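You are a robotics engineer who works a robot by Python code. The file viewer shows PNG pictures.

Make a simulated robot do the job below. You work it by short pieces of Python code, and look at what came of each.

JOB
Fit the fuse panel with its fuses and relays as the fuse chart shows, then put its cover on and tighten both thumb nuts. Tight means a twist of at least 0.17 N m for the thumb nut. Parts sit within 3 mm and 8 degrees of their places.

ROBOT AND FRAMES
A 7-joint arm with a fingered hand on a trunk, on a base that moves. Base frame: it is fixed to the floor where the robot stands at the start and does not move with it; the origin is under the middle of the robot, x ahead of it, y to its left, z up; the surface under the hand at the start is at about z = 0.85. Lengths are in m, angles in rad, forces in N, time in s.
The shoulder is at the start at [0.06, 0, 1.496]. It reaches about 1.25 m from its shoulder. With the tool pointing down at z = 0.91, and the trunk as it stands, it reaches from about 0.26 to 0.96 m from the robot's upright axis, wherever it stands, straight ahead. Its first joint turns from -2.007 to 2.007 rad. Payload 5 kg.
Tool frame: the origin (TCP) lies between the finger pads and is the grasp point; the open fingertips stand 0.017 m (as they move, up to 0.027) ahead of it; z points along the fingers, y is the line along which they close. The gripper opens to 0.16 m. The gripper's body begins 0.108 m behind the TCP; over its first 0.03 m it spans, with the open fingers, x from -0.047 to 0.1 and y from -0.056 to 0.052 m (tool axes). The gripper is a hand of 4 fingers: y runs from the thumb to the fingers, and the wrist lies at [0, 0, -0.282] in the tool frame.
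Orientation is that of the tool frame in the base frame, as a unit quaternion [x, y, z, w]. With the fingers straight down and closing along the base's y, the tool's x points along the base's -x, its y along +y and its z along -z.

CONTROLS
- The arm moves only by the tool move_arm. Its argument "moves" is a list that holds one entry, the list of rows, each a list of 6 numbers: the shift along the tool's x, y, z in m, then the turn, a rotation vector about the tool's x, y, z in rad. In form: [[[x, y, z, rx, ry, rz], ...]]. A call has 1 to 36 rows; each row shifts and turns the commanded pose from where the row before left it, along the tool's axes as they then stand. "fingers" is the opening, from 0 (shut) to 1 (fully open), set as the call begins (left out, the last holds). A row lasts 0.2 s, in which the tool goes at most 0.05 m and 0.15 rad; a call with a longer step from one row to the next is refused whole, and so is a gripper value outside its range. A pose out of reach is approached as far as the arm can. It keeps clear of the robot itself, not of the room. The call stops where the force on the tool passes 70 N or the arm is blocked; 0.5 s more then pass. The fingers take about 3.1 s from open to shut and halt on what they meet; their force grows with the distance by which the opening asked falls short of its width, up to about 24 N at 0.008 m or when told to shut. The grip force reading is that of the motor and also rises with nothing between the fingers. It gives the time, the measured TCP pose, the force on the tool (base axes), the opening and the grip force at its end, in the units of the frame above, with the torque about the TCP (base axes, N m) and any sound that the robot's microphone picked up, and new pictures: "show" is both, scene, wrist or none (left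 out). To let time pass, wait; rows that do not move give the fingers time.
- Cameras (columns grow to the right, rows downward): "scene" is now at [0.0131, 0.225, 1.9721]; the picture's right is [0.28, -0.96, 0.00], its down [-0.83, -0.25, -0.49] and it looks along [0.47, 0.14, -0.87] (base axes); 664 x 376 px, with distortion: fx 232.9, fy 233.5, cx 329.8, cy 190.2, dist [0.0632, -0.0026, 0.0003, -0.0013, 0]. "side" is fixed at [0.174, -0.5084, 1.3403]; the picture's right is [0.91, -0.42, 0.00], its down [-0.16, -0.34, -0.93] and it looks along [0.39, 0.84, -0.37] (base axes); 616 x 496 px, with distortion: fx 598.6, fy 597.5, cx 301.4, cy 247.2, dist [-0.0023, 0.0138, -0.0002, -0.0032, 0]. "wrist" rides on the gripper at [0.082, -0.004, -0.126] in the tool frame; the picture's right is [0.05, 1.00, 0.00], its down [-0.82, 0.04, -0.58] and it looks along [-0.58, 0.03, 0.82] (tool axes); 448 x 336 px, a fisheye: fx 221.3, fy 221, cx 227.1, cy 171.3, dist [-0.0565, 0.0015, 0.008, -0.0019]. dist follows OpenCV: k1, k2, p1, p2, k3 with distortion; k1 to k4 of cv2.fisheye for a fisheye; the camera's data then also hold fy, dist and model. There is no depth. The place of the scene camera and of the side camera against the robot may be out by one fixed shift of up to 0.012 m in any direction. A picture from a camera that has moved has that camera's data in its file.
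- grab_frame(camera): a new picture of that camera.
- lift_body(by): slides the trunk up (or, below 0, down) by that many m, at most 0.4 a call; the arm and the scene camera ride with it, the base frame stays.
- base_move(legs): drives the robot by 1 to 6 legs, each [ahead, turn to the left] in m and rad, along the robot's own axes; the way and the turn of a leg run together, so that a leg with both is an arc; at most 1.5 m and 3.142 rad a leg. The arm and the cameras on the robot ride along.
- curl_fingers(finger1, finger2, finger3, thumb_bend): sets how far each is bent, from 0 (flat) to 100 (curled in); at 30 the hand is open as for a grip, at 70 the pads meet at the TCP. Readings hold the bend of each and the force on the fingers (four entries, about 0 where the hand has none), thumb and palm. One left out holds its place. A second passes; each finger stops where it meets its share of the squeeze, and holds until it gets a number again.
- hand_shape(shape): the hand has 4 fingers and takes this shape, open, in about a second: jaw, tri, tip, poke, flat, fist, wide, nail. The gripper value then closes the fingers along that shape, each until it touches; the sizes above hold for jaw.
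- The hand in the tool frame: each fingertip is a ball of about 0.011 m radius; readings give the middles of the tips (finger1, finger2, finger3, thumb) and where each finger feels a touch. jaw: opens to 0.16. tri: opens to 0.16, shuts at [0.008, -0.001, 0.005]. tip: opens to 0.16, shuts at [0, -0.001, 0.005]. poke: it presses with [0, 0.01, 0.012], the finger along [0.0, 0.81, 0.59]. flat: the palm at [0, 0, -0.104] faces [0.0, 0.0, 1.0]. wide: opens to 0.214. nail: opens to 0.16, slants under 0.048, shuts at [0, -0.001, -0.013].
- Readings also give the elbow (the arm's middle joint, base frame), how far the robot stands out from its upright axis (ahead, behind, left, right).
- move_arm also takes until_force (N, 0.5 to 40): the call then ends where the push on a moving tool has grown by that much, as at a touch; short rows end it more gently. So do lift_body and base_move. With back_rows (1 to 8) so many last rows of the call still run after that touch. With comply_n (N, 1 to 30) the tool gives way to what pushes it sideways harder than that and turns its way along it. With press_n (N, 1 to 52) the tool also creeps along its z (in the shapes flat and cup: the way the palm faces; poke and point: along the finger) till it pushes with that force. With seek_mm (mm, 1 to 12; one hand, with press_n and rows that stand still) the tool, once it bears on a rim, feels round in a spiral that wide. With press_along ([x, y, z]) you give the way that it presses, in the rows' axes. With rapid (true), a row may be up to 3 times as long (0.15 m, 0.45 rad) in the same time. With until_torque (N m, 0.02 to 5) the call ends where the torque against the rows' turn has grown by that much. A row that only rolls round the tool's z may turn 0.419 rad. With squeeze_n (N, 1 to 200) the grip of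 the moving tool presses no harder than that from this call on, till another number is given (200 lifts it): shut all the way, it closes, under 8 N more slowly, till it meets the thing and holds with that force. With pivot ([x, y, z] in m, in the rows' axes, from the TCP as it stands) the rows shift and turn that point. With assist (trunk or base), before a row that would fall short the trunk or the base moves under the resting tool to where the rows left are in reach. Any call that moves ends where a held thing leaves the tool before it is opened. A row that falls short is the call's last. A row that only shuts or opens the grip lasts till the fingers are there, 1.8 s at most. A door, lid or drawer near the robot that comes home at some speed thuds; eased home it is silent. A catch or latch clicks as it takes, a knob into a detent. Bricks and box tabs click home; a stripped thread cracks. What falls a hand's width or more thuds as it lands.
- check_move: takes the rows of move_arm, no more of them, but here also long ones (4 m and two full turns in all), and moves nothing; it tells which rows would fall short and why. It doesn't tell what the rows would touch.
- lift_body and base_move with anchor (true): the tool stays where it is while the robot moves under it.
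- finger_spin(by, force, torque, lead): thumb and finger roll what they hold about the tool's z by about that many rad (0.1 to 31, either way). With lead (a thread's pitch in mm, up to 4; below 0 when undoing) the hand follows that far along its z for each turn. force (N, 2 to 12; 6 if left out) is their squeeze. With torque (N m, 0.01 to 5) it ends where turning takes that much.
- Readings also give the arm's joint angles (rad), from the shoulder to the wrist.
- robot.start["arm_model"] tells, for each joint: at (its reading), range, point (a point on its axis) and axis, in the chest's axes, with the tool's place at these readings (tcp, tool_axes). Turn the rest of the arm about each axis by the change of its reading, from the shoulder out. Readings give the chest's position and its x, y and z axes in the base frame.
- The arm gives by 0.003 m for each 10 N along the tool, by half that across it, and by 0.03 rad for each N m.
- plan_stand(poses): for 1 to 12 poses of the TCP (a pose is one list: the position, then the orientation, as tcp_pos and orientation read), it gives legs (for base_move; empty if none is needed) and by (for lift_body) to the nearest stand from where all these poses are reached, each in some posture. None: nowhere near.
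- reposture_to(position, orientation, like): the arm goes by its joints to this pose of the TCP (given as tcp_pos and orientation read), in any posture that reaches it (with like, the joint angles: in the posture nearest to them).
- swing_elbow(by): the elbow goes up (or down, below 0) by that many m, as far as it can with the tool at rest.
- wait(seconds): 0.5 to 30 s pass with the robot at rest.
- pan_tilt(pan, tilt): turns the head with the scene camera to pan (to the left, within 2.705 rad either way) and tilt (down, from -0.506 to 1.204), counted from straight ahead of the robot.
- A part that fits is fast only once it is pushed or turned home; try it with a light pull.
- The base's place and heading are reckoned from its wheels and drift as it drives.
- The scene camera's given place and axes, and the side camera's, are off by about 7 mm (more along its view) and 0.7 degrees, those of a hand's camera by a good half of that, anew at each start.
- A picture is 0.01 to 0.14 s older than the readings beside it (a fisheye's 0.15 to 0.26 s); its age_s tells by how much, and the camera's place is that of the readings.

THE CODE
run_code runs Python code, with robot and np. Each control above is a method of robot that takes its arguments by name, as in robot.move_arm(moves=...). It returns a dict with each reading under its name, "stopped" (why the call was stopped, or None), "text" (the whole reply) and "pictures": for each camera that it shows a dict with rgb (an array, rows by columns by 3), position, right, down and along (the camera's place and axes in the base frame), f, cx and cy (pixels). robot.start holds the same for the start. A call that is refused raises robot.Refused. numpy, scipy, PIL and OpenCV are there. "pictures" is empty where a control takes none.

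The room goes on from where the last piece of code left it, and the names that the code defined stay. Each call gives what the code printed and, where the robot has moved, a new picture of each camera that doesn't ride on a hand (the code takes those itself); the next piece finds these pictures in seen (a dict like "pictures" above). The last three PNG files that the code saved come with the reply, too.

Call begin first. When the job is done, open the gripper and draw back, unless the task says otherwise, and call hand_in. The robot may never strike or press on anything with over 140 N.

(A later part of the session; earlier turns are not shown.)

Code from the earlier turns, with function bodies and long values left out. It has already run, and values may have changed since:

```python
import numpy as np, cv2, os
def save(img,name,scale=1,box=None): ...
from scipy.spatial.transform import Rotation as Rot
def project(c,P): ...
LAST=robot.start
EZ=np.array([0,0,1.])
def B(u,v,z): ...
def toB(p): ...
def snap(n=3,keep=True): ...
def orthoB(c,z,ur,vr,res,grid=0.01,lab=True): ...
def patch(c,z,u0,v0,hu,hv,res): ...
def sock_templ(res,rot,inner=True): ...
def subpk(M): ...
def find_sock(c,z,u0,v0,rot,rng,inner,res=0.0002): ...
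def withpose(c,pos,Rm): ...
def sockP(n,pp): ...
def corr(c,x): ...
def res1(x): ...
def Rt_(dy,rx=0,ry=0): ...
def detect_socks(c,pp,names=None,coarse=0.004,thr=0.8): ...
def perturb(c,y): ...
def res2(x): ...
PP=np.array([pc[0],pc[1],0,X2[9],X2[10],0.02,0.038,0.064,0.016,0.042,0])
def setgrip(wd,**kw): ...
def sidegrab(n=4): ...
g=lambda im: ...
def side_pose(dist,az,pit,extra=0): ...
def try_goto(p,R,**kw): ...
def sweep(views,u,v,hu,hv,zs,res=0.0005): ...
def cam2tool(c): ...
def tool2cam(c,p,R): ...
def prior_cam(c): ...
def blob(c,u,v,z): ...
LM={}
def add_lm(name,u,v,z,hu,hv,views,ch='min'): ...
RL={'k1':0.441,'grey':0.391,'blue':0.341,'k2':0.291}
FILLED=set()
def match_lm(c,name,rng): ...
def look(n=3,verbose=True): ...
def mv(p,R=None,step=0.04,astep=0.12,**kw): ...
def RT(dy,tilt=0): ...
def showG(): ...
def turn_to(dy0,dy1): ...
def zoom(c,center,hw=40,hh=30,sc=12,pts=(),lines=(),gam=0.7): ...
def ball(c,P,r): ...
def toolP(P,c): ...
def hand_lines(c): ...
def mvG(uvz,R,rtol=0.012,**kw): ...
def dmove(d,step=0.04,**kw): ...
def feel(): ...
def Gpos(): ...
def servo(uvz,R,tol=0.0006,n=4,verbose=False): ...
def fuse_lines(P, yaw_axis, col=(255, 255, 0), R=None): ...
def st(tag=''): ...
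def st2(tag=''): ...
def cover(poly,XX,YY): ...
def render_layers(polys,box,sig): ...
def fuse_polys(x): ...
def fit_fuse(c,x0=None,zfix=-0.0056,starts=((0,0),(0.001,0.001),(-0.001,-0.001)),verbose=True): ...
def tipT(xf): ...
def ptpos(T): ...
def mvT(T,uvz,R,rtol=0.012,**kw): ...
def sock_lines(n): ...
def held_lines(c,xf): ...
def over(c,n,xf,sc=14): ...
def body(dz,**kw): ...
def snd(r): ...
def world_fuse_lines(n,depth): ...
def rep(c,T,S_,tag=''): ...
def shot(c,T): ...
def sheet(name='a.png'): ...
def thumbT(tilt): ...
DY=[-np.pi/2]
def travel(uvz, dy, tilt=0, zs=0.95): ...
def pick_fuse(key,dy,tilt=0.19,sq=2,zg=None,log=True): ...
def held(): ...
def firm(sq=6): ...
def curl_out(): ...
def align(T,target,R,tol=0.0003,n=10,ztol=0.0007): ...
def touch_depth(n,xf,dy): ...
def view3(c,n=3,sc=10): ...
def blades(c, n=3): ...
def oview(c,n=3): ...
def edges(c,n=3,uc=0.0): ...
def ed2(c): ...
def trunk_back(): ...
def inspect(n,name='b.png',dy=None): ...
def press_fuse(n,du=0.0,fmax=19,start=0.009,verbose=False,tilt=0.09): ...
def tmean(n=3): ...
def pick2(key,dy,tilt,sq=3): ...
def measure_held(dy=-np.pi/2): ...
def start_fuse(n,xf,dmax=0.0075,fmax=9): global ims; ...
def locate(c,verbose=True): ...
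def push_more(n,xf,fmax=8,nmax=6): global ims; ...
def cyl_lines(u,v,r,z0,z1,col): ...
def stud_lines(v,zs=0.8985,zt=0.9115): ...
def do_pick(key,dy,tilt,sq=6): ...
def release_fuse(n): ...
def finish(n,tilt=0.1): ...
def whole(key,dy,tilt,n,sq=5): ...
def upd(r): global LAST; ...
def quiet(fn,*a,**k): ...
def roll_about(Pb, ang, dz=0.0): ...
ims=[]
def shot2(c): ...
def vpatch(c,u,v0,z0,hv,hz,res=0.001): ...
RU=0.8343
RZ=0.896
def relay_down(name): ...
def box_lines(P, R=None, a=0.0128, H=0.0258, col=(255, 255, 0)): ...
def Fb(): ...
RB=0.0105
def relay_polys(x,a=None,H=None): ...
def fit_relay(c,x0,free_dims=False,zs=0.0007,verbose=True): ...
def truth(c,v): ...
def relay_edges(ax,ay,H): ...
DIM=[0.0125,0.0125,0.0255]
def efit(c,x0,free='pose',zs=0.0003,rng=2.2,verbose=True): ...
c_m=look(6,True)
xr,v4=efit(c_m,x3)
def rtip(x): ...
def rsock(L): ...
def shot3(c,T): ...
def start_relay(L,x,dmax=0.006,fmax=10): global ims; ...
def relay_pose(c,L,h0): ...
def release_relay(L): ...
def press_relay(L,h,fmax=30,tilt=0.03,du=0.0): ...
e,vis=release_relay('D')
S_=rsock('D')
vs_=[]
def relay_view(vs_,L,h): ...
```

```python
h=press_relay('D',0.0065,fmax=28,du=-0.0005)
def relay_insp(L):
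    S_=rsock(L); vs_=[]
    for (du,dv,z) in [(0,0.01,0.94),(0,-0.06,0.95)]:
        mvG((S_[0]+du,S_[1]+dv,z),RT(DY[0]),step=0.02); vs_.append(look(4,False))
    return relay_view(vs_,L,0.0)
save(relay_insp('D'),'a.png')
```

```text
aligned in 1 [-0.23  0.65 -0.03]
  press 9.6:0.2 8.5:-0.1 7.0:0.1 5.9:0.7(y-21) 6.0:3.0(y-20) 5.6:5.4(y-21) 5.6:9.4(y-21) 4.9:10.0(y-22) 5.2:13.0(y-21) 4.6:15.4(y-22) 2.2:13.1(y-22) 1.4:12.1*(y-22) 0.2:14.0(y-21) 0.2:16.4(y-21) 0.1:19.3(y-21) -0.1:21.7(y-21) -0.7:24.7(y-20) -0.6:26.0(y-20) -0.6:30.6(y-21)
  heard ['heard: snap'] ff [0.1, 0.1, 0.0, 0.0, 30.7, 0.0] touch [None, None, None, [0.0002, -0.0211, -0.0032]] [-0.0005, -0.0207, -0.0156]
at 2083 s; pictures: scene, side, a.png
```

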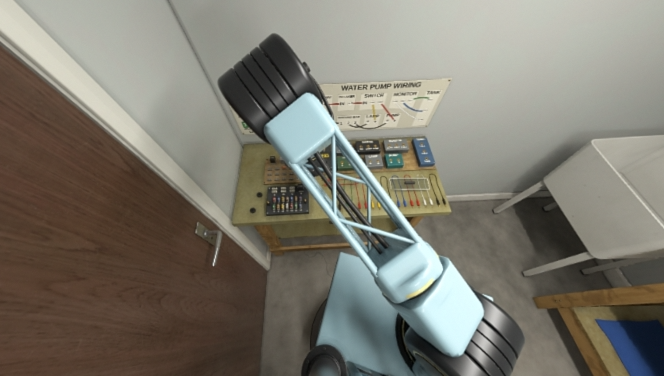

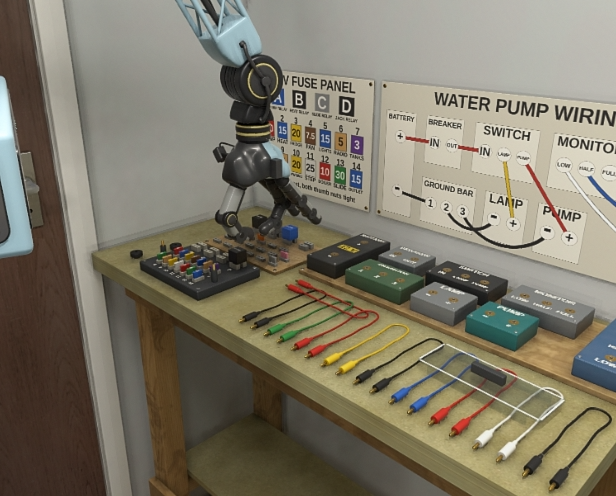

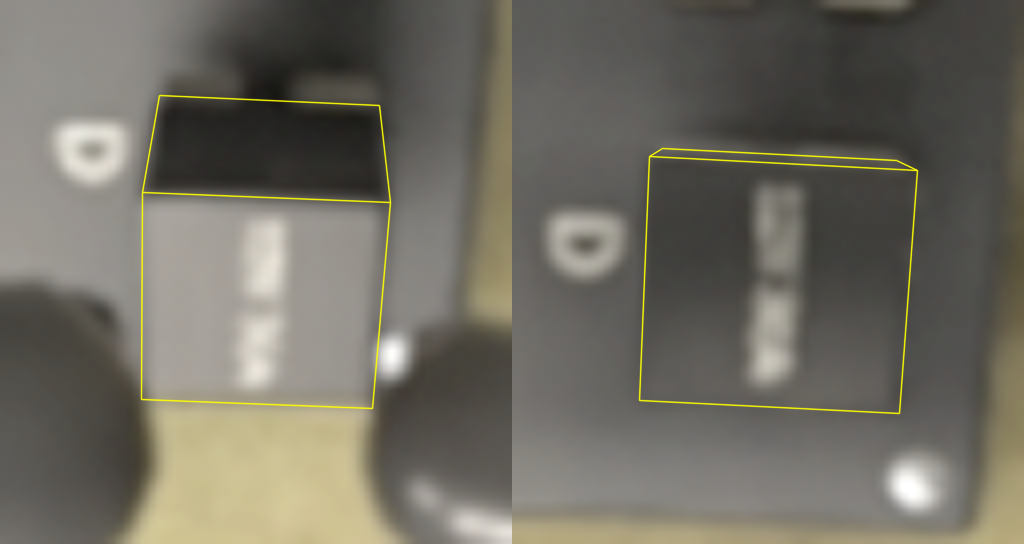

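```python
def relay_pick(name,lm,yoff=0.002):
    v=RL[name]+0.0003; R=RT(-np.pi/2)
    if Gpos()[2]<0.955: dmove((0,0,0.958-Gpos()[2]),step=0.015)
    assert Gpos()[0]<0.8
    upd(robot.hand_shape(shape='tip')); setgrip(0.042,squeeze_n=12)
    upd(robot.curl_fingers(finger1=18,finger3=18)); upd(robot.wait(seconds=0.5)); look(1,False)
    TC=np.array([0,yoff,0.0045])
    travel((RU-yoff,v,0.955),-np.pi/2); look(1,False)
    mvT(TC,(RU,v,RZ+0.018),R,step=0.015); look(1,False)
    c=align(TC,np.array([RU,v,RZ+0.012]),R,tol=0.0006,n=3)
    mvT(TC,(RU,v,RZ-0.002),R,step=0.005); look(1,False); assert max(LAST['finger forces'])<0.6
    c=align(TC,np.array([RU,v,RZ-0.009]),R,tol=0.0005,n=4); c_open=look(4,False); st2('down')
    xt=truth(c_open,v); print('  truth',(xt[:3]*1e3).round(2)); xo,v0=efit(c_open,xt)
    upd(robot.curl_fingers(finger2=72,thumb_bend=72)); upd(robot.wait(seconds=1.0)); LM[lm]['on']=False; look(1,False); st2('closed')
    for k in range(8):
        F=Fb()
        if abs(F[0])<0.7: break
        dmove((np.clip(F[0]*0.0003,-0.0008,0.0008),0,0),step=0.001); c=look(1,False); print('  trim',Fb().round(1))
    cg=look(4,False); xg=truth(cg,v)
    for dz in (0.002,0.002,0.003,0.004,0.005):
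        r=dmove((0,0,dz),step=0.001); c=look(1,False)
        assert held() and LAST['mean force'][2]>-6
    t_=tmean(3); print('  touch',(t_*1e3).round(1).tolist(),LAST['finger forces'])
    dmove((0,0,0.02),step=0.008); travel((0.575,0.262,0.975),-np.pi/2,zs=0.975); cm=look(6,False)
    x0=xg.copy(); x0[1]=t_[:,1].mean()-0.0003; x0[2]-=0.0003; x0[3:]=0
    x,v1=efit(cm,x0,rng=3.0); x,v1=efit(cm,np.r_[x[:2],x0[2],x[3:6]])
    save(np.hstack([v0,v1]),'a.png'); return x
def release_relay(L):
    while LAST['mean force'][2]>4: body(0.001); look(1,False)
    setgrip(0.036); c=look(1,False); st2('open')
    body(0.028); look(1,False); trunk_back(); look(1,False)
    S_=rsock(L); vs_=[]
    for (du,dv,z) in [(0,0.0,0.945),(0,-0.06,0.955)]:
        mvG((S_[0]+du,S_[1]+dv,z),RT(DY[0]),step=0.02); vs_.append(look(4,False))
    return relay_view(vs_,L,0.0062)
xr=relay_pick('grey','Rgrey')
```

```text
aligned in 2 [ 0.07 -0.53 -0.01]
  aligned in 1 [ 0.19 -0.02  0.64]
down [832.8 391.  896.1] w 0.1281 g 0.0 mF [0.23, -0.1, -0.11] [18.0, 60.0, 18.0, 59.0] [0.0, 0.1, 0.0, 0.0, 0.1, 0.1] tips [-0.0001, 0.031, 0.0062] [0.0003, -0.0334, 0.004] touch None
  truth [ 0.03  1.8  -3.85]
  top [ 0.14  1.68 -4.15] rot [-1.7 -1.4 -2.5] dims [12.09 12.6  24.8 ] tip [-0.7   2.73 31.12] med 0.33 n 30
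closed [832.3 391.1 896.8] w 0.1132 g 6.0 mF [-2.12, -0.67, 1.53] [18.0, 62.0, 18.0, 68.0] [0.0, 4.7, 0.0, 0.0, 7.1, 0.0] tips [0.0001, 0.0264, 0.0082] [0.0005, -0.0193, 0.0048] touch [None, [0.0007, 0.0176, 0.0073], None, [-0.0002, -0.0092, 0.0063]]
  trim [-2.4 -0.2  2.7]
  trim [ 0.5 -0.2  1.2]
  touch [[0.1, 18.3, 7.7], [0.1, -7.8, 5.3]] [0.0, 5.8, 0.0, 0.0, 5.6, 0.1]
  top [ 0.36  4.22 -4.24] rot [-0.4 -0.4 -1.9] dims [12.09 12.6  24.8 ] tip [ 0.14  4.47 31.05] med 0.33 n 35
  top [ 0.36  4.13 -4.26] rot [-0.9 -0.3 -2.2] dims [12.09 12.6  24.8 ] tip [ 0.16  4.69 31.03] med 0.31 n 35
at 2123 s; pictures: scene, side, a.png
```

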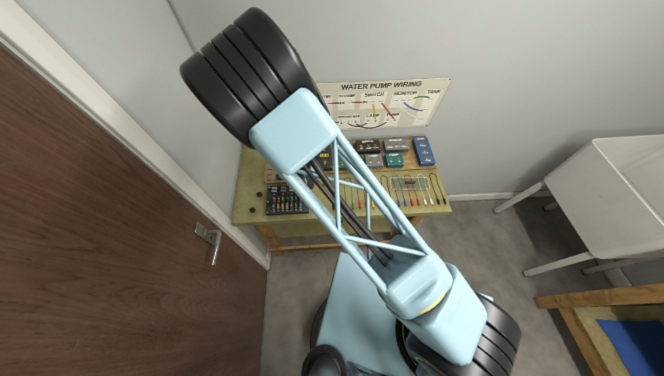

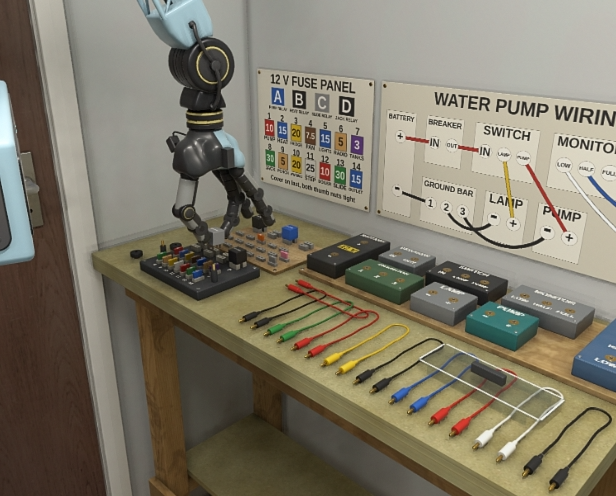

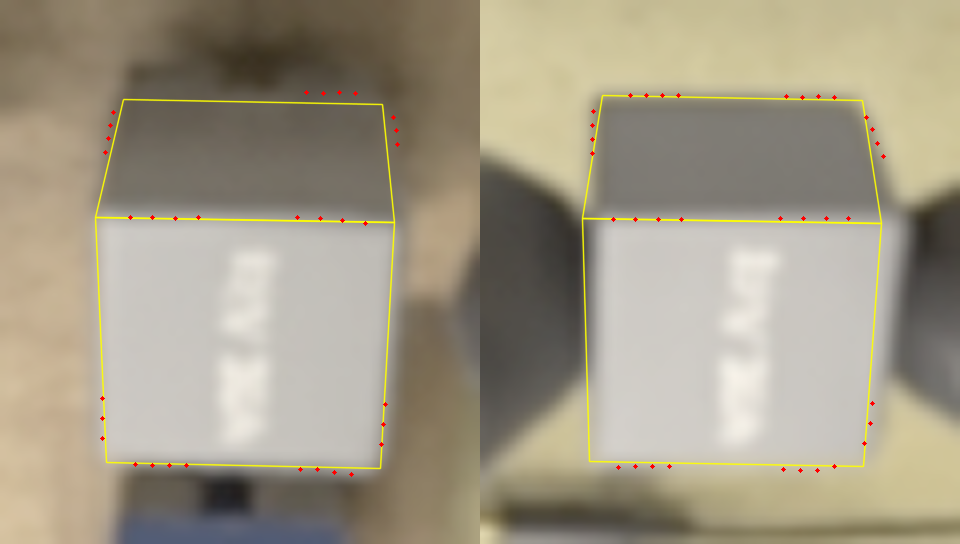

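```python
def relay_edges(ax,ay,H):
    E=[]
    def seg(p,q,n): 
        p=np.array(p);q=np.array(q)
        for t in np.linspace(0,1,n): E.append((p+(q-p)*t,(q-p)/np.linalg.norm(q-p)))
    for s in (-1,1):
        seg((ax,s*0.004,0),(ax,s*0.0095,0),4); seg((-ax,s*0.005,0),(-ax,s*0.0095,0),4); seg((ax,s*0.005,H),(ax,s*0.0095,H),4)
        seg((ax,s*ay,0.45*H),(ax,s*ay,0.85*H),5); seg((-0.1*ax,s*ay,0),(0.8*ax,s*ay,0),5)
    return np.array([e[0] for e in E]),np.array([e[1] for e in E])
cm=look(6,False)
x,v1=efit(cm,np.r_[0.0003,0.0054,-0.0042,0.03,0,-0.02],rng=2.5); x_,v2=efit(c_m,np.r_[0,0.004,-0.0054,0.04,0,-0.02],rng=2.5)
save(np.hstack([v1,v2]),'a.png'); xr=x
```

```text
top [ 0.62  5.33 -4.52] rot [ 4.  -0.7 -0.4] dims [12.09 12.6  24.8 ] tip [ 0.21  2.89 30.68] med 0.11 n 44
  top [-0.32  4.35 -4.9 ] rot [ 3.9 -0.8 -0.8] dims [12.09 12.6  24.8 ] tip [-0.83  1.93 30.31] med 0.09 n 44
at 2124 s; pictures: scene, side, a.png
```

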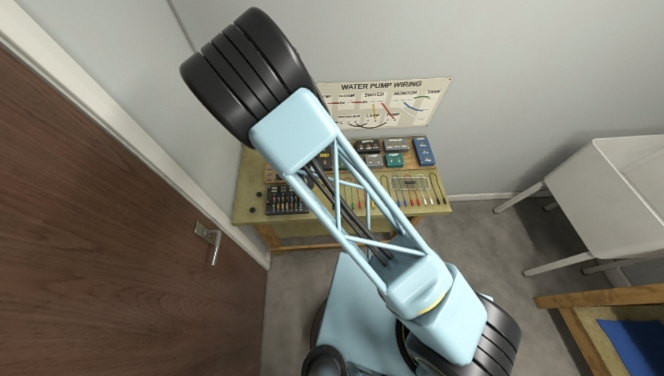

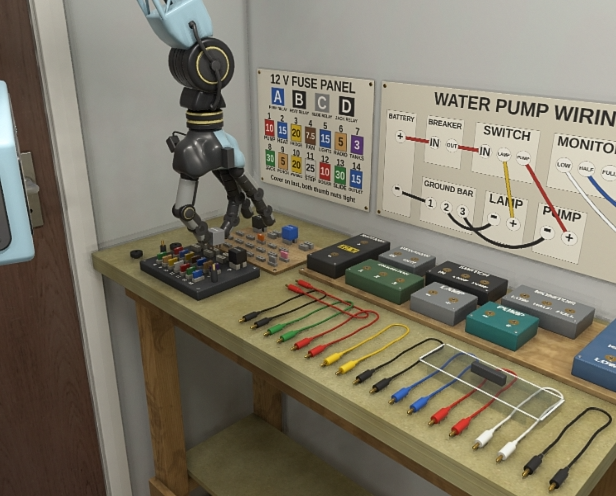

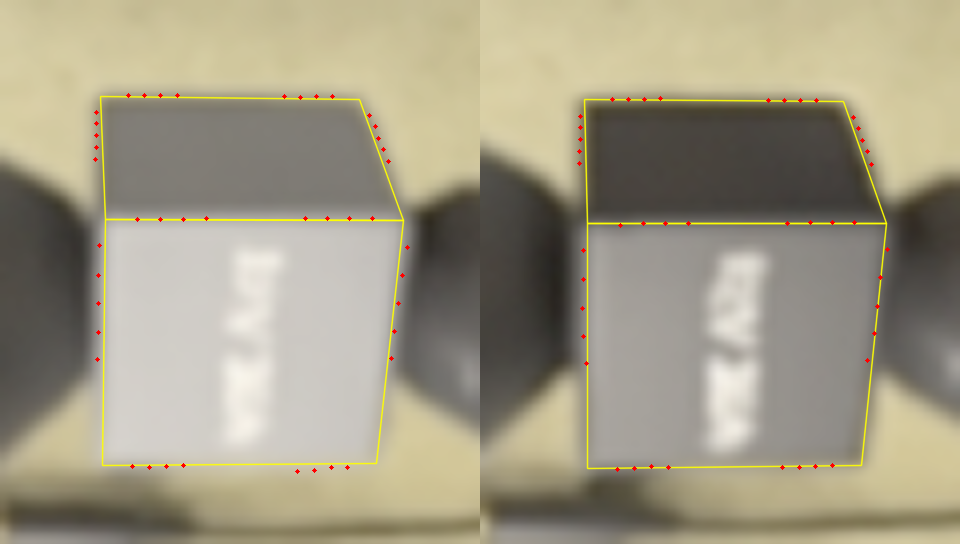

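```python
d_,F=start_relay('C',xr,dmax=0.0055,fmax=9)
assert d_>0.004
im=release_relay('C'); save(im,'a.png')
```

```text
aligned in 2 [-0.07 -0.08 -0.24]
 [0.14 0.25 1.29] F [ 0.1 -0.1 -0.3] ff 5.4 5.4 touch ([-0.0002, 0.018, 0.0084], [0.0001, -0.0073, 0.0051]) tips [0.0264, 0.0082] [-0.018, 0.0053] []
 [-0.52  0.54  0.09] F [0.7 0.2 0.4] ff 5.8 5.3 touch ([-0.0002, 0.0179, 0.0074], [-0.0001, -0.0076, 0.0051]) tips [0.0264, 0.0082] [-0.018, 0.0053] []
 [-0.5   0.38 -0.65] F [ 0.3 -0.2  1.2] ff 5.6 5.7 touch ([0.0006, 0.0178, 0.0077], [0.0003, -0.0075, 0.005]) tips [0.0264, 0.0082] [-0.018, 0.0053] []
 [-0.33  0.7  -1.09] F [-0.4  0.1  2.3] ff 5.7 5.9 touch ([0.0, 0.0183, 0.0067], [0.0005, -0.0084, 0.0056]) tips [0.0264, 0.0082] [-0.018, 0.0053] []
 [-0.34  0.46 -1.7 ] F [-0.1  0.   3.4] ff 5.9 6.1 touch ([0.0003, 0.0174, 0.0075], [-0.0008, -0.0078, 0.0053]) tips [0.0264, 0.0082] [-0.018, 0.0053] []
 [-0.27  0.74 -2.26] F [-0.4 -0.3  4.5] ff 6.0 6.4 touch ([0.0007, 0.0175, 0.0066], [0.0002, -0.0079, 0.0049]) tips [0.0264, 0.0082] [-0.018, 0.0053] []
 [-0.32  0.42 -3.06] F [-0.4 -0.2  4.8] ff 6.1 6.7 touch ([-0.0001, 0.018, 0.0076], [-0.0001, -0.0067, 0.0059]) tips [0.0264, 0.0082] [-0.018, 0.0053] []
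 [-0.28  0.76 -3.88] F [-0.8 -0.2  6.4] ff 6.5 6.8 touch ([0.0, 0.0182, 0.0067], [0.0003, -0.008, 0.005]) tips [0.0264, 0.0082] [-0.018, 0.0053] []
 [-0.29  0.28 -4.27] F [-0.6  0.3  7.5] ff 6.6 7.3 touch ([0.0003, 0.0185, 0.0069], [0.0, -0.0069, 0.0049]) tips [0.0264, 0.0082] [-0.019, 0.0043] []
 [-0.25  0.61 -4.42] F [-0.9 -0.2  7.7] ff 6.6 7.4 touch ([0.001, 0.0183, 0.0069], [-0.0008, -0.0069, 0.0054]) tips [0.0264, 0.0082] [-0.019, 0.0043] []
 [-0.29  0.28 -4.99] F [-0.8  0.5  9.3] ff 6.8 7.7 touch ([-0.0007, 0.0187, 0.0064], [-0.0006, -0.0073, 0.005]) tips [0.0275, 0.0076] [-0.019, 0.0043] []
  heard []
open [649.1 339.2 910.8] w 0.0366 g 0.1 mF [-0.37, -0.13, 0.05] [4.0, 61.0, 5.0, 61.0] [0.0, 0.1, 0.0, 0.1, 0.0, 0.1] tips [-0.0001, 0.0287, 0.0068] [-0.0002, -0.0317, 0.0038] touch None
at 2159 s; pictures: scene, side, b.png, a.png
```

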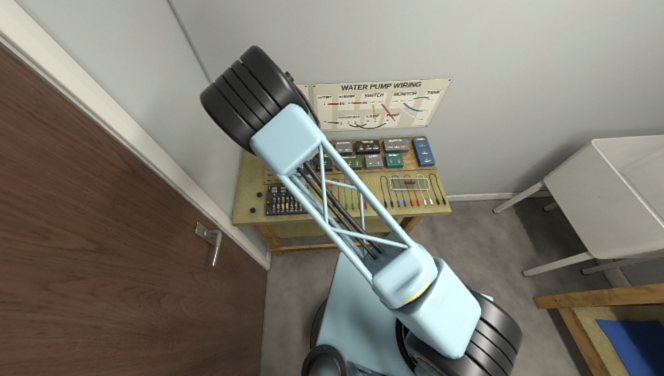

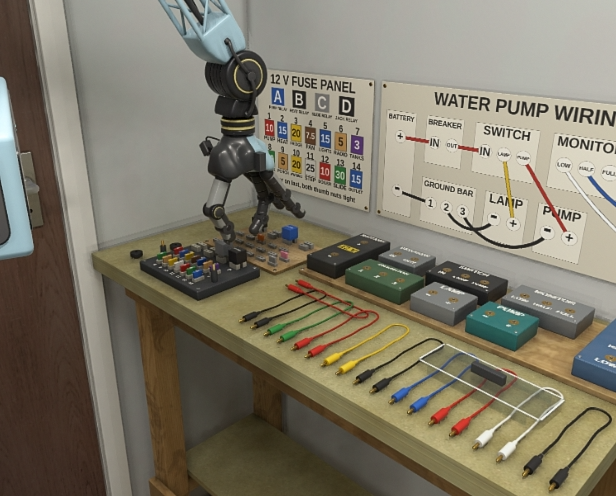

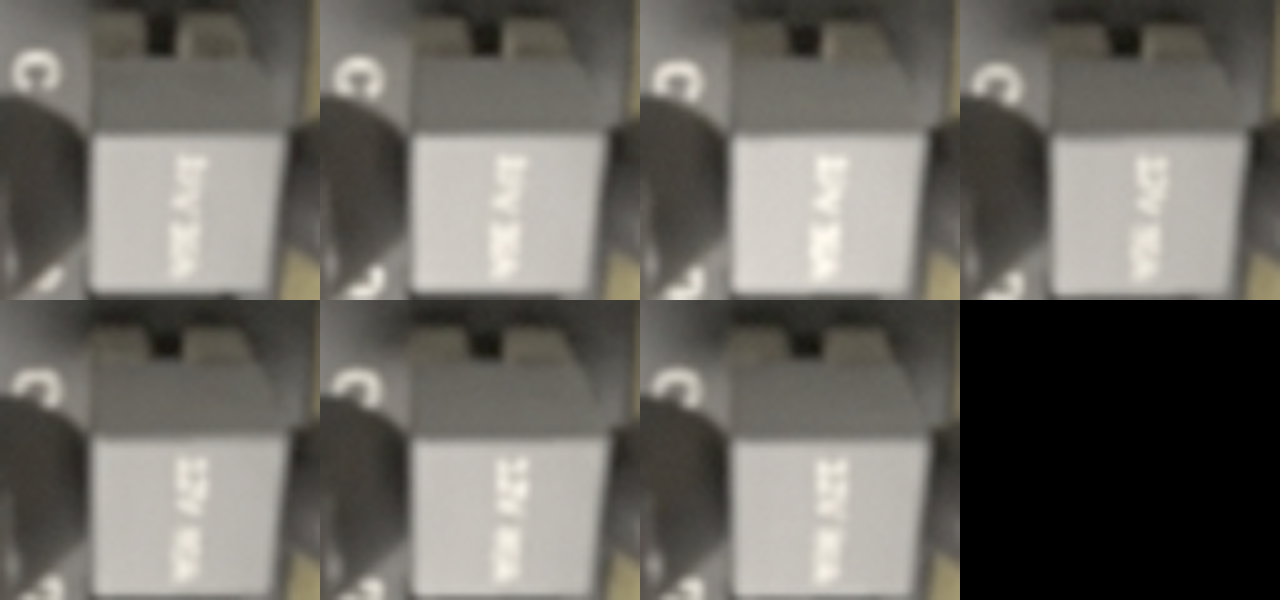

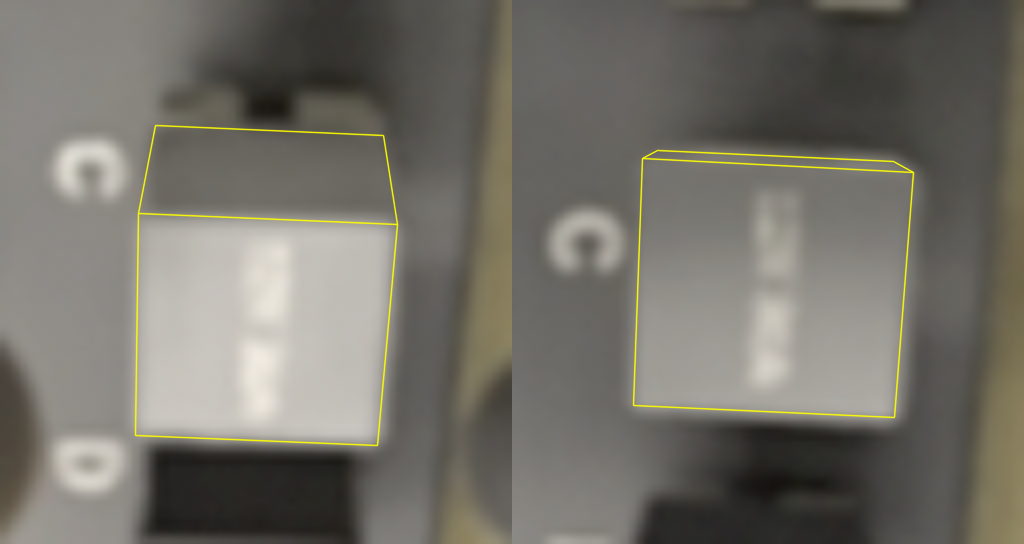

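```python
h=press_relay('C',0.0065,fmax=26,du=0.0005); save(relay_insp('C'),'c.png')
assert any('snap' in s for s in h)
xr=relay_pick('k1','Rk1',yoff=0.003)
```

```text
aligned in 1 [-0.53  0.41  0.2 ]
  press 9.3:0.0 7.6:0.0 6.3:-0.1 6.1:0.4(y-20) 5.5:3.7(y-21) 5.8:7.0(y-21) 5.2:8.8(y-20) 5.0:11.2(y-21) 4.9:13.5(y-21) 4.4:14.8(y-20) 4.0:15.5(y-21) 1.2:12.8*(y-20) -0.1:13.0(y-21) -0.0:16.2(y-21) -0.3:18.8(y-21) -0.7:20.4(y-21) -0.8:22.7(y-20) -0.6:25.9(y-20) -0.8:29.8(y-21)
  heard ['heard: snap'] ff [0.1, 0.0, 0.0, 0.0, 29.9, 0.1] touch [None, None, None, [0.0001, -0.0214, -0.0027]] [0.0006, -0.0214, -0.014]
  aligned in 2 [-0.07  0.22 -0.21]
  aligned in 1 [0.07 0.33 0.16]
down [831.7 441.3 895.7] w 0.1281 g 0.1 mF [0.26, -0.04, -0.01] [18.0, 60.0, 18.0, 59.0] [0.1, 0.0, 0.0, 0.1, 0.0, 0.1] tips [0.0003, 0.0309, 0.0056] [-0.0004, -0.0339, 0.0039] touch None
  truth [-0.29  2.91 -4.3 ]
  top [-0.05  3.03 -4.82] rot [-0.5  0.2  0.4] dims [12.09 12.6  24.8 ] tip [ 0.09  3.36 30.48] med 0.20 n 43
closed [831.3 441.3 896.3] w 0.1129 g 5.9 mF [-1.28, -0.42, 2.36] [18.0, 62.0, 18.0, 68.0] [0.1, 5.1, 0.1, 0.0, 7.1, 0.0] tips [-0.0007, 0.0259, 0.0084] [0.0003, -0.0189, 0.0058] touch [None, [0.0002, 0.0184, 0.0078], None, [0.0001, -0.0075, 0.0054]]
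  trim [-2.2  0.3  2. ]
  trim [ 1.  -0.6  2.6]
  trim [ 0.7 -0.4  2.8]
  trim [ 0.7 -0.7  2.5]
  touch [[0.1, 18.2, 8.0], [0.4, -8.2, 4.6]] [0.0, 5.5, 0.0, 0.0, 5.4, 0.1]
  top [-0.53  5.44 -3.74] rot [ 3.3  0.8 -0.4] dims [12.09 12.6  24.8 ] tip [-0.04  3.39 31.5 ] med 0.19 n 44
  top [-0.53  5.45 -3.72] rot [ 3.4  0.8 -0.3] dims [12.09 12.6  24.8 ] tip [-0.05  3.35 31.51] med 0.18 n 44
at 2242 s; pictures: scene, side, c.png, a.png
```

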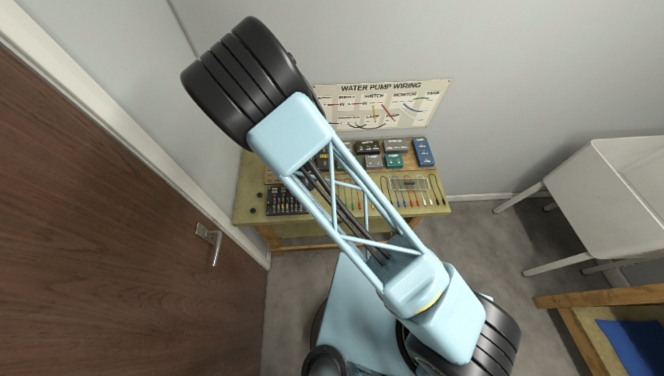

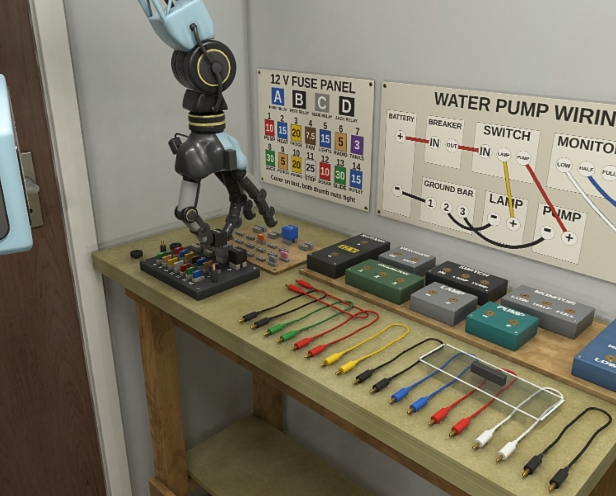

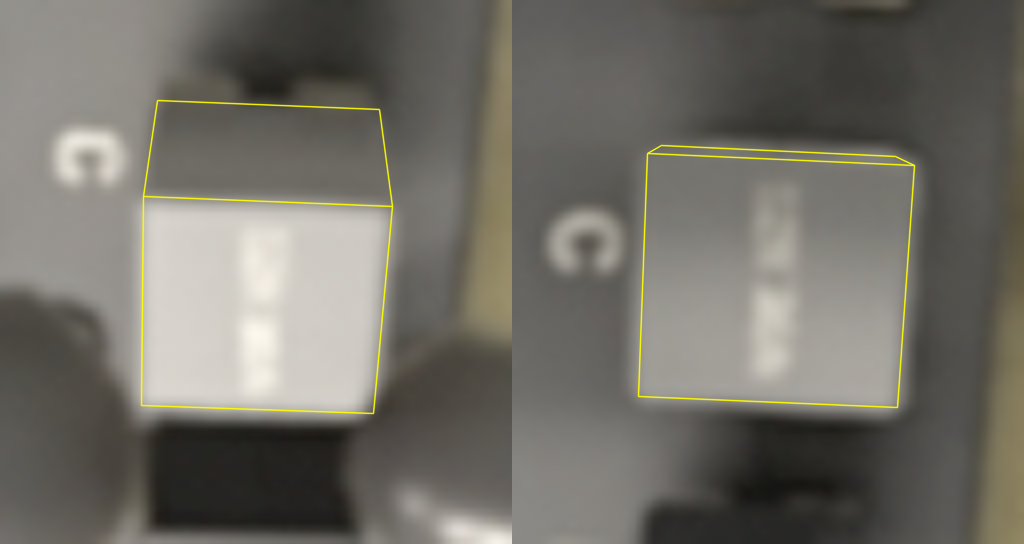

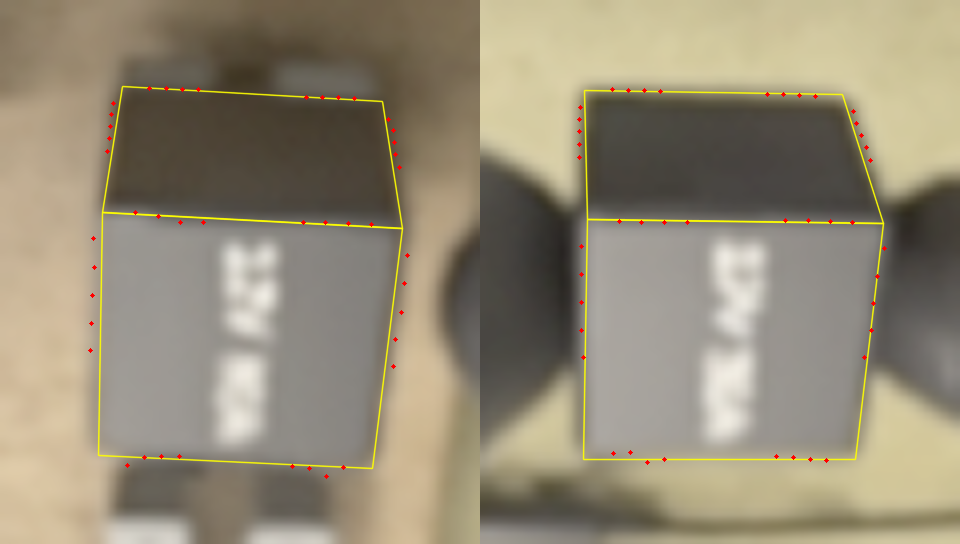

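```python
d_,F=start_relay('B',xr,dmax=0.0055,fmax=9)
assert d_>0.004
im=release_relay('B'); save(im,'a.png')
```

```text
aligned in 10 [-0.11  0.19 -0.36]
 [0.09 0.51 1.22] F [ 0.2  0.1 -0.5] ff 5.1 5.1 touch ([0.0002, 0.0178, 0.0079], [-0.0006, -0.0071, 0.0043]) tips [0.0271, 0.0085] [-0.0189, 0.0058] []
 [-0.76  0.84 -0.24] F [ 0.1  0.3 -0.5] ff 5.3 5.3 touch ([-0.0009, 0.0185, 0.008], [0.0, -0.0064, 0.0056]) tips [0.0271, 0.0085] [-0.0189, 0.0058] []
 [-0.19  0.63 -0.89] F [-0.   0.2  0.6] ff 5.3 4.9 touch ([-0.0003, 0.0181, 0.0071], [-0.0003, -0.0065, 0.0047]) tips [0.0271, 0.0085] [-0.0189, 0.0058] []
 [-0.11 -0.01 -1.8 ] F [0.2 0.3 1.6] ff 5.4 5.4 touch ([-0.0006, 0.0184, 0.0087], [0.0001, -0.0073, 0.005]) tips [0.0271, 0.0085] [-0.0189, 0.0058] []
 [-0.08  0.21 -2.53] F [-0.4 -0.2  2. ] ff 5.5 5.6 touch ([0.0005, 0.0179, 0.0076], [-0.0005, -0.007, 0.005]) tips [0.0271, 0.0085] [-0.0189, 0.0058] []
 [ 0.04  0.52 -2.85] F [-0.6 -0.2  2.9] ff 5.5 5.9 touch ([-0.0003, 0.0177, 0.0079], [-0.0006, -0.0075, 0.0044]) tips [0.0271, 0.0085] [-0.0189, 0.0058] []
 [ 0.12  0.06 -3.48] F [-0.4 -0.1  4.2] ff 5.8 6.3 touch ([-0.0003, 0.0192, 0.0087], [0.0003, -0.0067, 0.0045]) tips [0.0271, 0.0085] [-0.0189, 0.0058] []
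 [ 0.21  0.63 -3.85] F [-0.8 -0.   5.1] ff 5.9 6.6 touch ([0.0001, 0.0192, 0.0074], [-0.0002, -0.0073, 0.0049]) tips [0.0271, 0.0085] [-0.0161, 0.0046] []
 [ 0.08  0.58 -4.9 ] F [-0.4  0.   5.1] ff 6.0 6.4 touch ([0.0004, 0.0191, 0.0079], [0.001, -0.0076, 0.0054]) tips [0.0271, 0.0085] [-0.0175, 0.0048] []
 [ 0.09  0.15 -5.54] F [-1.4 -0.   6.2] ff 6.0 6.9 touch ([-0.0007, 0.0189, 0.0083], [0.0007, -0.0076, 0.0051]) tips [0.0271, 0.0085] [-0.0175, 0.0048] []
  heard []
open [649.5 383.3 911.2] w 0.0362 g 0.1 mF [-0.2, 0.04, 0.03] [2.0, 61.0, 1.0, 61.0] [0.1, 0.1, 0.1, 0.1, 0.0, 0.1] tips [-0.0002, 0.0297, 0.0072] [0.0003, -0.0312, 0.0041] touch None
at 2284 s; pictures: scene, side, b.png, a.png
```

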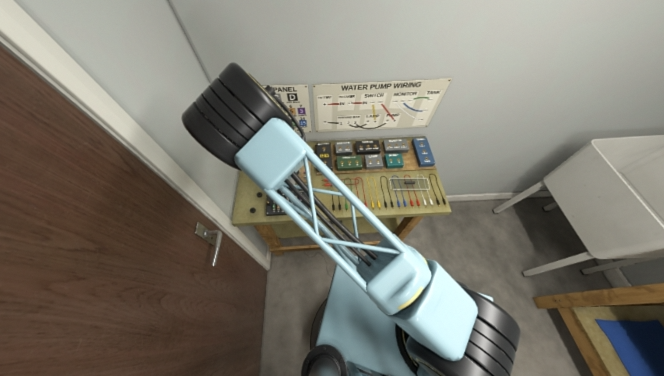

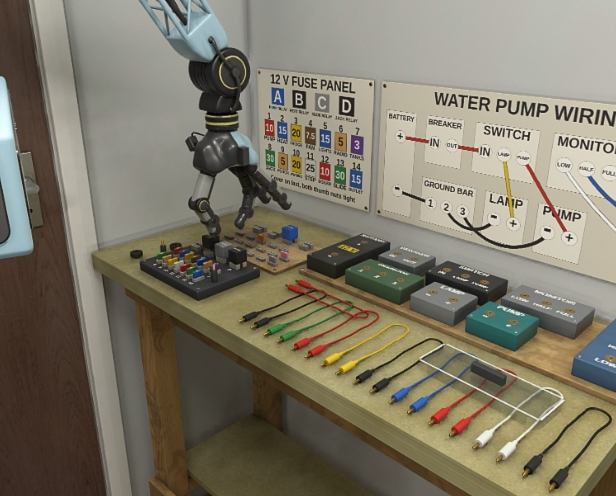

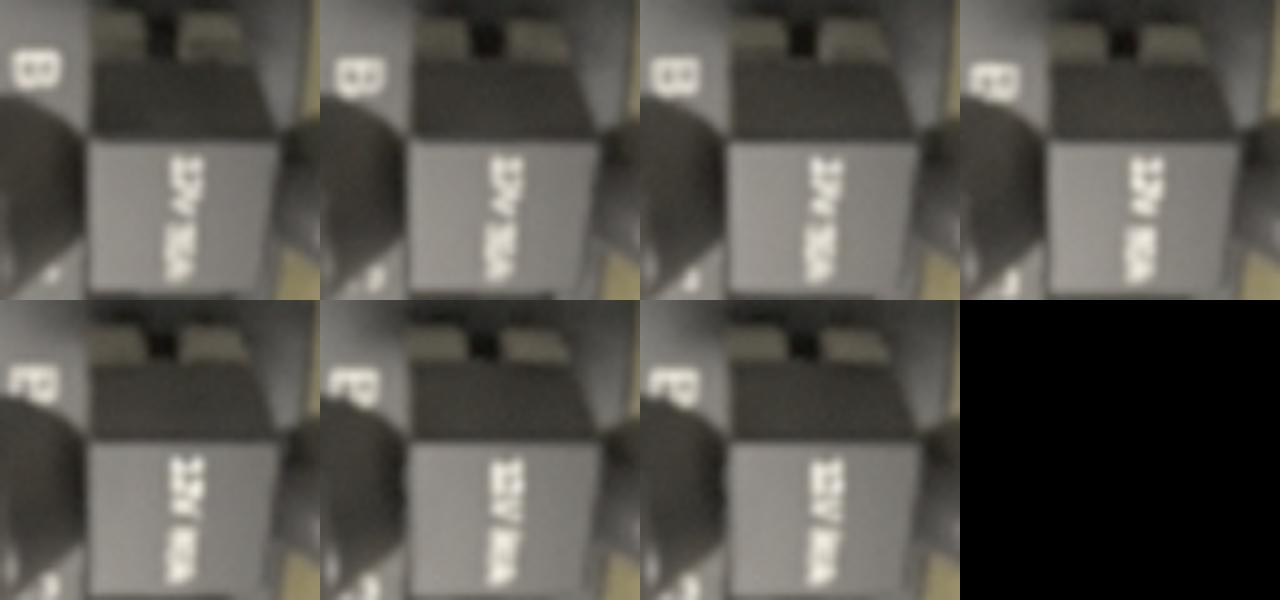

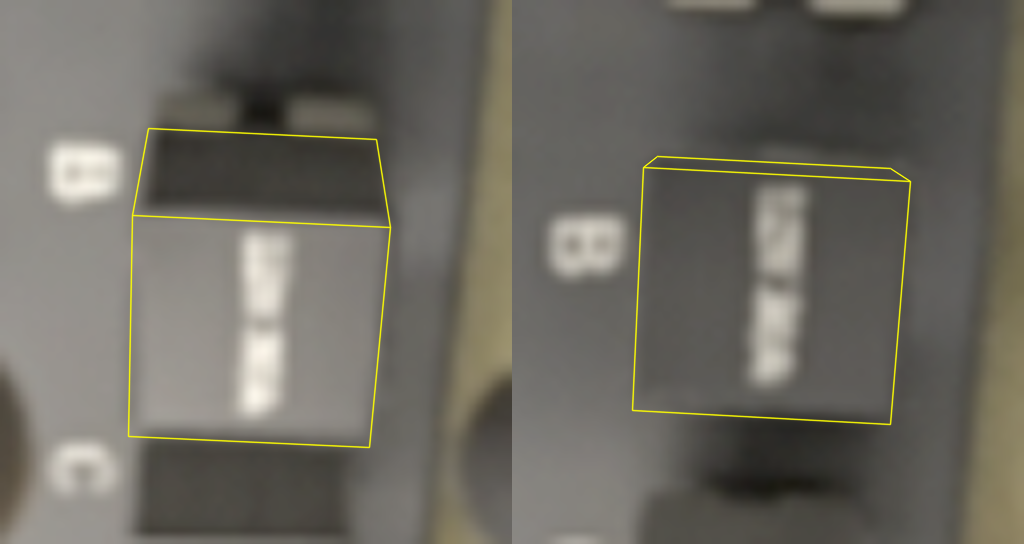

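```python
h=press_relay('B',0.007,fmax=26,du=0.0005); save(relay_insp('B'),'c.png')
assert any('snap' in s for s in h)
xr=relay_pick('blue','Rblue',yoff=0.003)
```

```text
aligned in 3 [-0.06  0.02  0.2 ]
  press 9.8:0.1 8.2:-0.4 6.8:-0.1 6.1:1.6(y-21) 6.2:3.0(y-20) 5.9:5.0(y-20) 5.7:7.9(y-21) 5.3:10.8(y-21) 4.5:11.2(y-22) 4.2:13.5(y-21) 3.5:14.8(y-22) 1.3:12.8(y-22) 0.2:14.0*(y-21) -0.4:15.0(y-21) -0.8:17.6(y-21) -1.1:20.5(y-21) -1.1:23.7(y-21) -1.0:25.6(y-21) -1.1:28.3(y-20)
  heard ['heard: snap'] ff [0.0, 0.1, 0.0, 0.0, 28.1, 0.0] touch [None, None, None, [0.0001, -0.02, -0.0033]] [-0.0005, -0.0193, -0.0146]
  aligned in 2 [-0.72  0.01 -0.22]
  aligned in 1 [ 0.09 -0.29 -0.45]
down [831.8 340.7 895.2] w 0.1284 g 0.0 mF [-0.09, -0.13, 0.0] [18.0, 59.0, 17.0, 59.0] [0.0, 0.0, 0.0, 0.0, 0.0, 0.0] tips [-0.0002, 0.0318, 0.0073] [0.0, -0.034, 0.0035] touch None
  truth [ 0.27  2.83 -4.85]
  top [ 0.73  3.04 -5.75] rot [-0.8  0.4  0.6] dims [12.09 12.6  24.8 ] tip [ 0.98  3.53 29.54] med 0.15 n 41
closed [831.6 340.8 896. ] w 0.1135 g 6.6 mF [-1.54, -0.51, 1.07] [18.0, 62.0, 17.0, 68.0] [0.1, 5.0, 0.0, 0.0, 6.7, 0.1] tips [0.0, 0.0263, 0.0081] [-0.0005, -0.019, 0.0044] touch [None, [0.0006, 0.0183, 0.0084], None, [-0.0001, -0.0082, 0.0049]]
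  trim [-1.9 -0.1  0.7]
  trim [-1.4  0.1  0.8]
  trim [-0.  -0.4  0.4]
  touch [[0.1, 18.0, 8.0], [-0.1, -6.8, 5.0]] [0.0, 5.7, 0.0, 0.0, 5.7, 0.0]
  top [ 0.1   5.54 -4.76] rot [ 2.5  0.7 -1. ] dims [12.09 12.6  24.8 ] tip [ 0.53  3.97 30.5 ] med 0.11 n 44
  top [ 0.11  5.55 -4.77] rot [ 2.5  0.7 -1.1] dims [12.09 12.6  24.8 ] tip [ 0.54  4.   30.49] med 0.11 n 44
at 2368 s; pictures: scene, side, c.png, a.png
```

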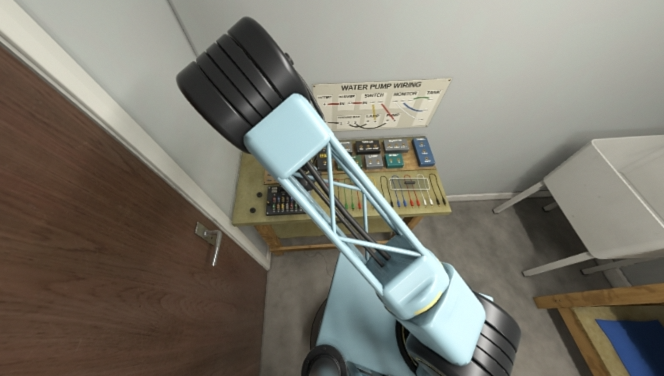

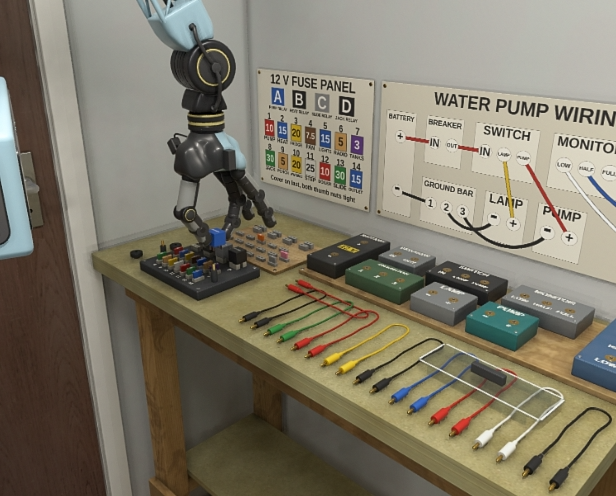

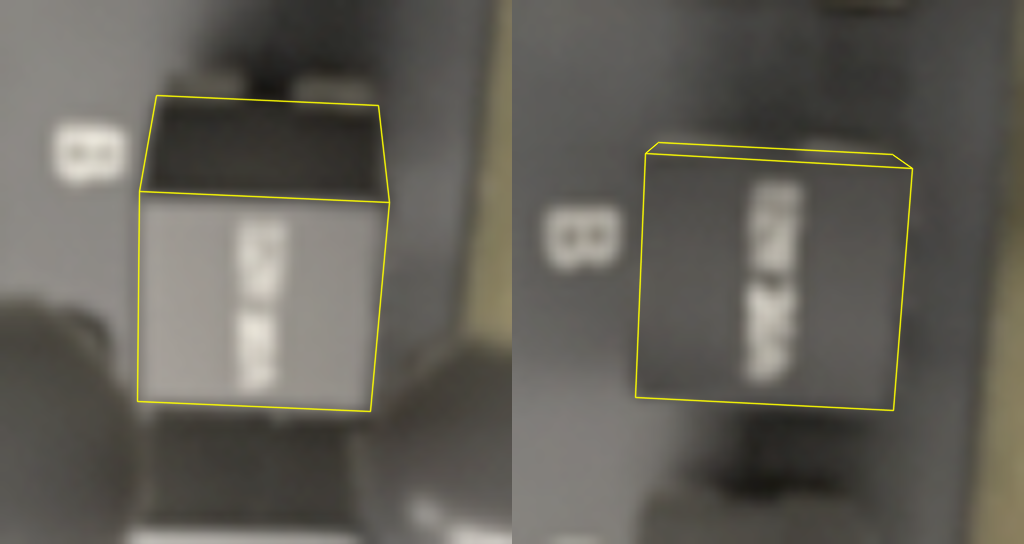

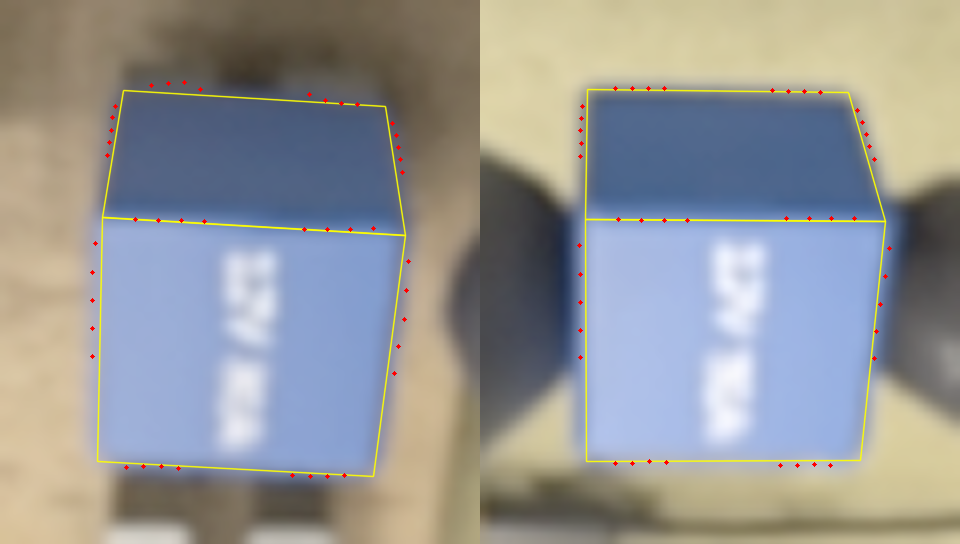

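```python
d_,F=start_relay('A',xr,dmax=0.0055,fmax=9)
assert d_>0.004
im=release_relay('A'); save(im,'a.png')
```

```text
aligned in 2 [-0.25 -0.18  0.08]
 [-0.12  0.15  1.52] F [ 0.4 -0.2 -0.2] ff 5.4 5.5 touch ([0.0005, 0.0192, 0.0085], [-0.001, -0.0064, 0.0051]) tips [0.0269, 0.0078] [-0.0181, 0.0053] []
 [ 0.01 -0.49  0.15] F [ 0.3  0.1 -0.5] ff 5.4 5.4 touch ([-0.0009, 0.0193, 0.0076], [0.0, -0.0071, 0.0048]) tips [0.0269, 0.0078] [-0.0181, 0.0053] []
 [ 0.02 -0.04 -0.51] F [ 0.4 -0.1 -0.5] ff 5.5 5.1 touch ([-0.0001, 0.0194, 0.0076], [0.0003, -0.0068, 0.0051]) tips [0.0269, 0.0078] [-0.0181, 0.0053] []
 [ 0.17  0.26 -1.25] F [ 0.6 -0.3  1.6] ff 5.6 5.5 touch ([-0.0003, 0.019, 0.008], [0.0, -0.006, 0.0047]) tips [0.0269, 0.0078] [-0.0181, 0.0053] []
 [-0.34 -0.29 -1.86] F [1.2 0.2 2.6] ff 6.4 5.1 touch ([0.0001, 0.0184, 0.0082], [0.0009, -0.0075, 0.0052]) tips [0.0269, 0.0078] [-0.0181, 0.0053] []
 [-0.27  0.06 -2.9 ] F [0.7 0.3 1.7] ff 6.1 5.5 touch ([0.0, 0.0186, 0.0079], [-0.0003, -0.0073, 0.0043]) tips [0.0269, 0.0078] [-0.0181, 0.0053] []
 [ 0.03  0.28 -3.1 ] F [ 0.4 -0.   3.2] ff 6.1 5.8 touch ([0.0004, 0.0191, 0.0082], [0.0005, -0.0071, 0.0053]) tips [0.0269, 0.0078] [-0.0181, 0.0053] []
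 [ 0.03 -0.43 -3.64] F [0.1 0.3 4.7] ff 6.2 6.2 touch ([-0.0002, 0.0191, 0.0079], [0.0006, -0.0075, 0.0046]) tips [0.0269, 0.0078] [-0.0172, 0.0048] []
 [-0.14  0.07 -4.53] F [ 0.7 -0.2  6.5] ff 6.8 6.1 touch ([-0.0009, 0.0188, 0.0076], [0.0, -0.0076, 0.0049]) tips [0.0269, 0.0078] [-0.0172, 0.0048] []
 [ 0.05  0.46 -5.33] F [-0.3 -0.5  5.8] ff 6.6 6.8 touch ([-0.0008, 0.0188, 0.0076], [0.0004, -0.0061, 0.0054]) tips [0.0269, 0.0078] [-0.0172, 0.0036] []
 [ 0.11  0.07 -5.56] F [-0.6  0.4  7.1] ff 6.5 7.0 touch ([-0.0002, 0.019, 0.009], [-0.0003, -0.0068, 0.0051]) tips [0.0269, 0.0078] [-0.0172, 0.0036] []
  heard []
open [649.2 424.2 910. ] w 0.0364 g 0.0 mF [-0.3, 0.18, 0.19] [2.0, 61.0, 1.0, 61.0] [0.0, 0.2, 0.0, 0.1, 0.0, 0.1] tips [-0.0002, 0.0291, 0.0059] [-0.0005, -0.0309, 0.0043] touch None
at 2402 s; pictures: scene, side, b.png, a.png
```

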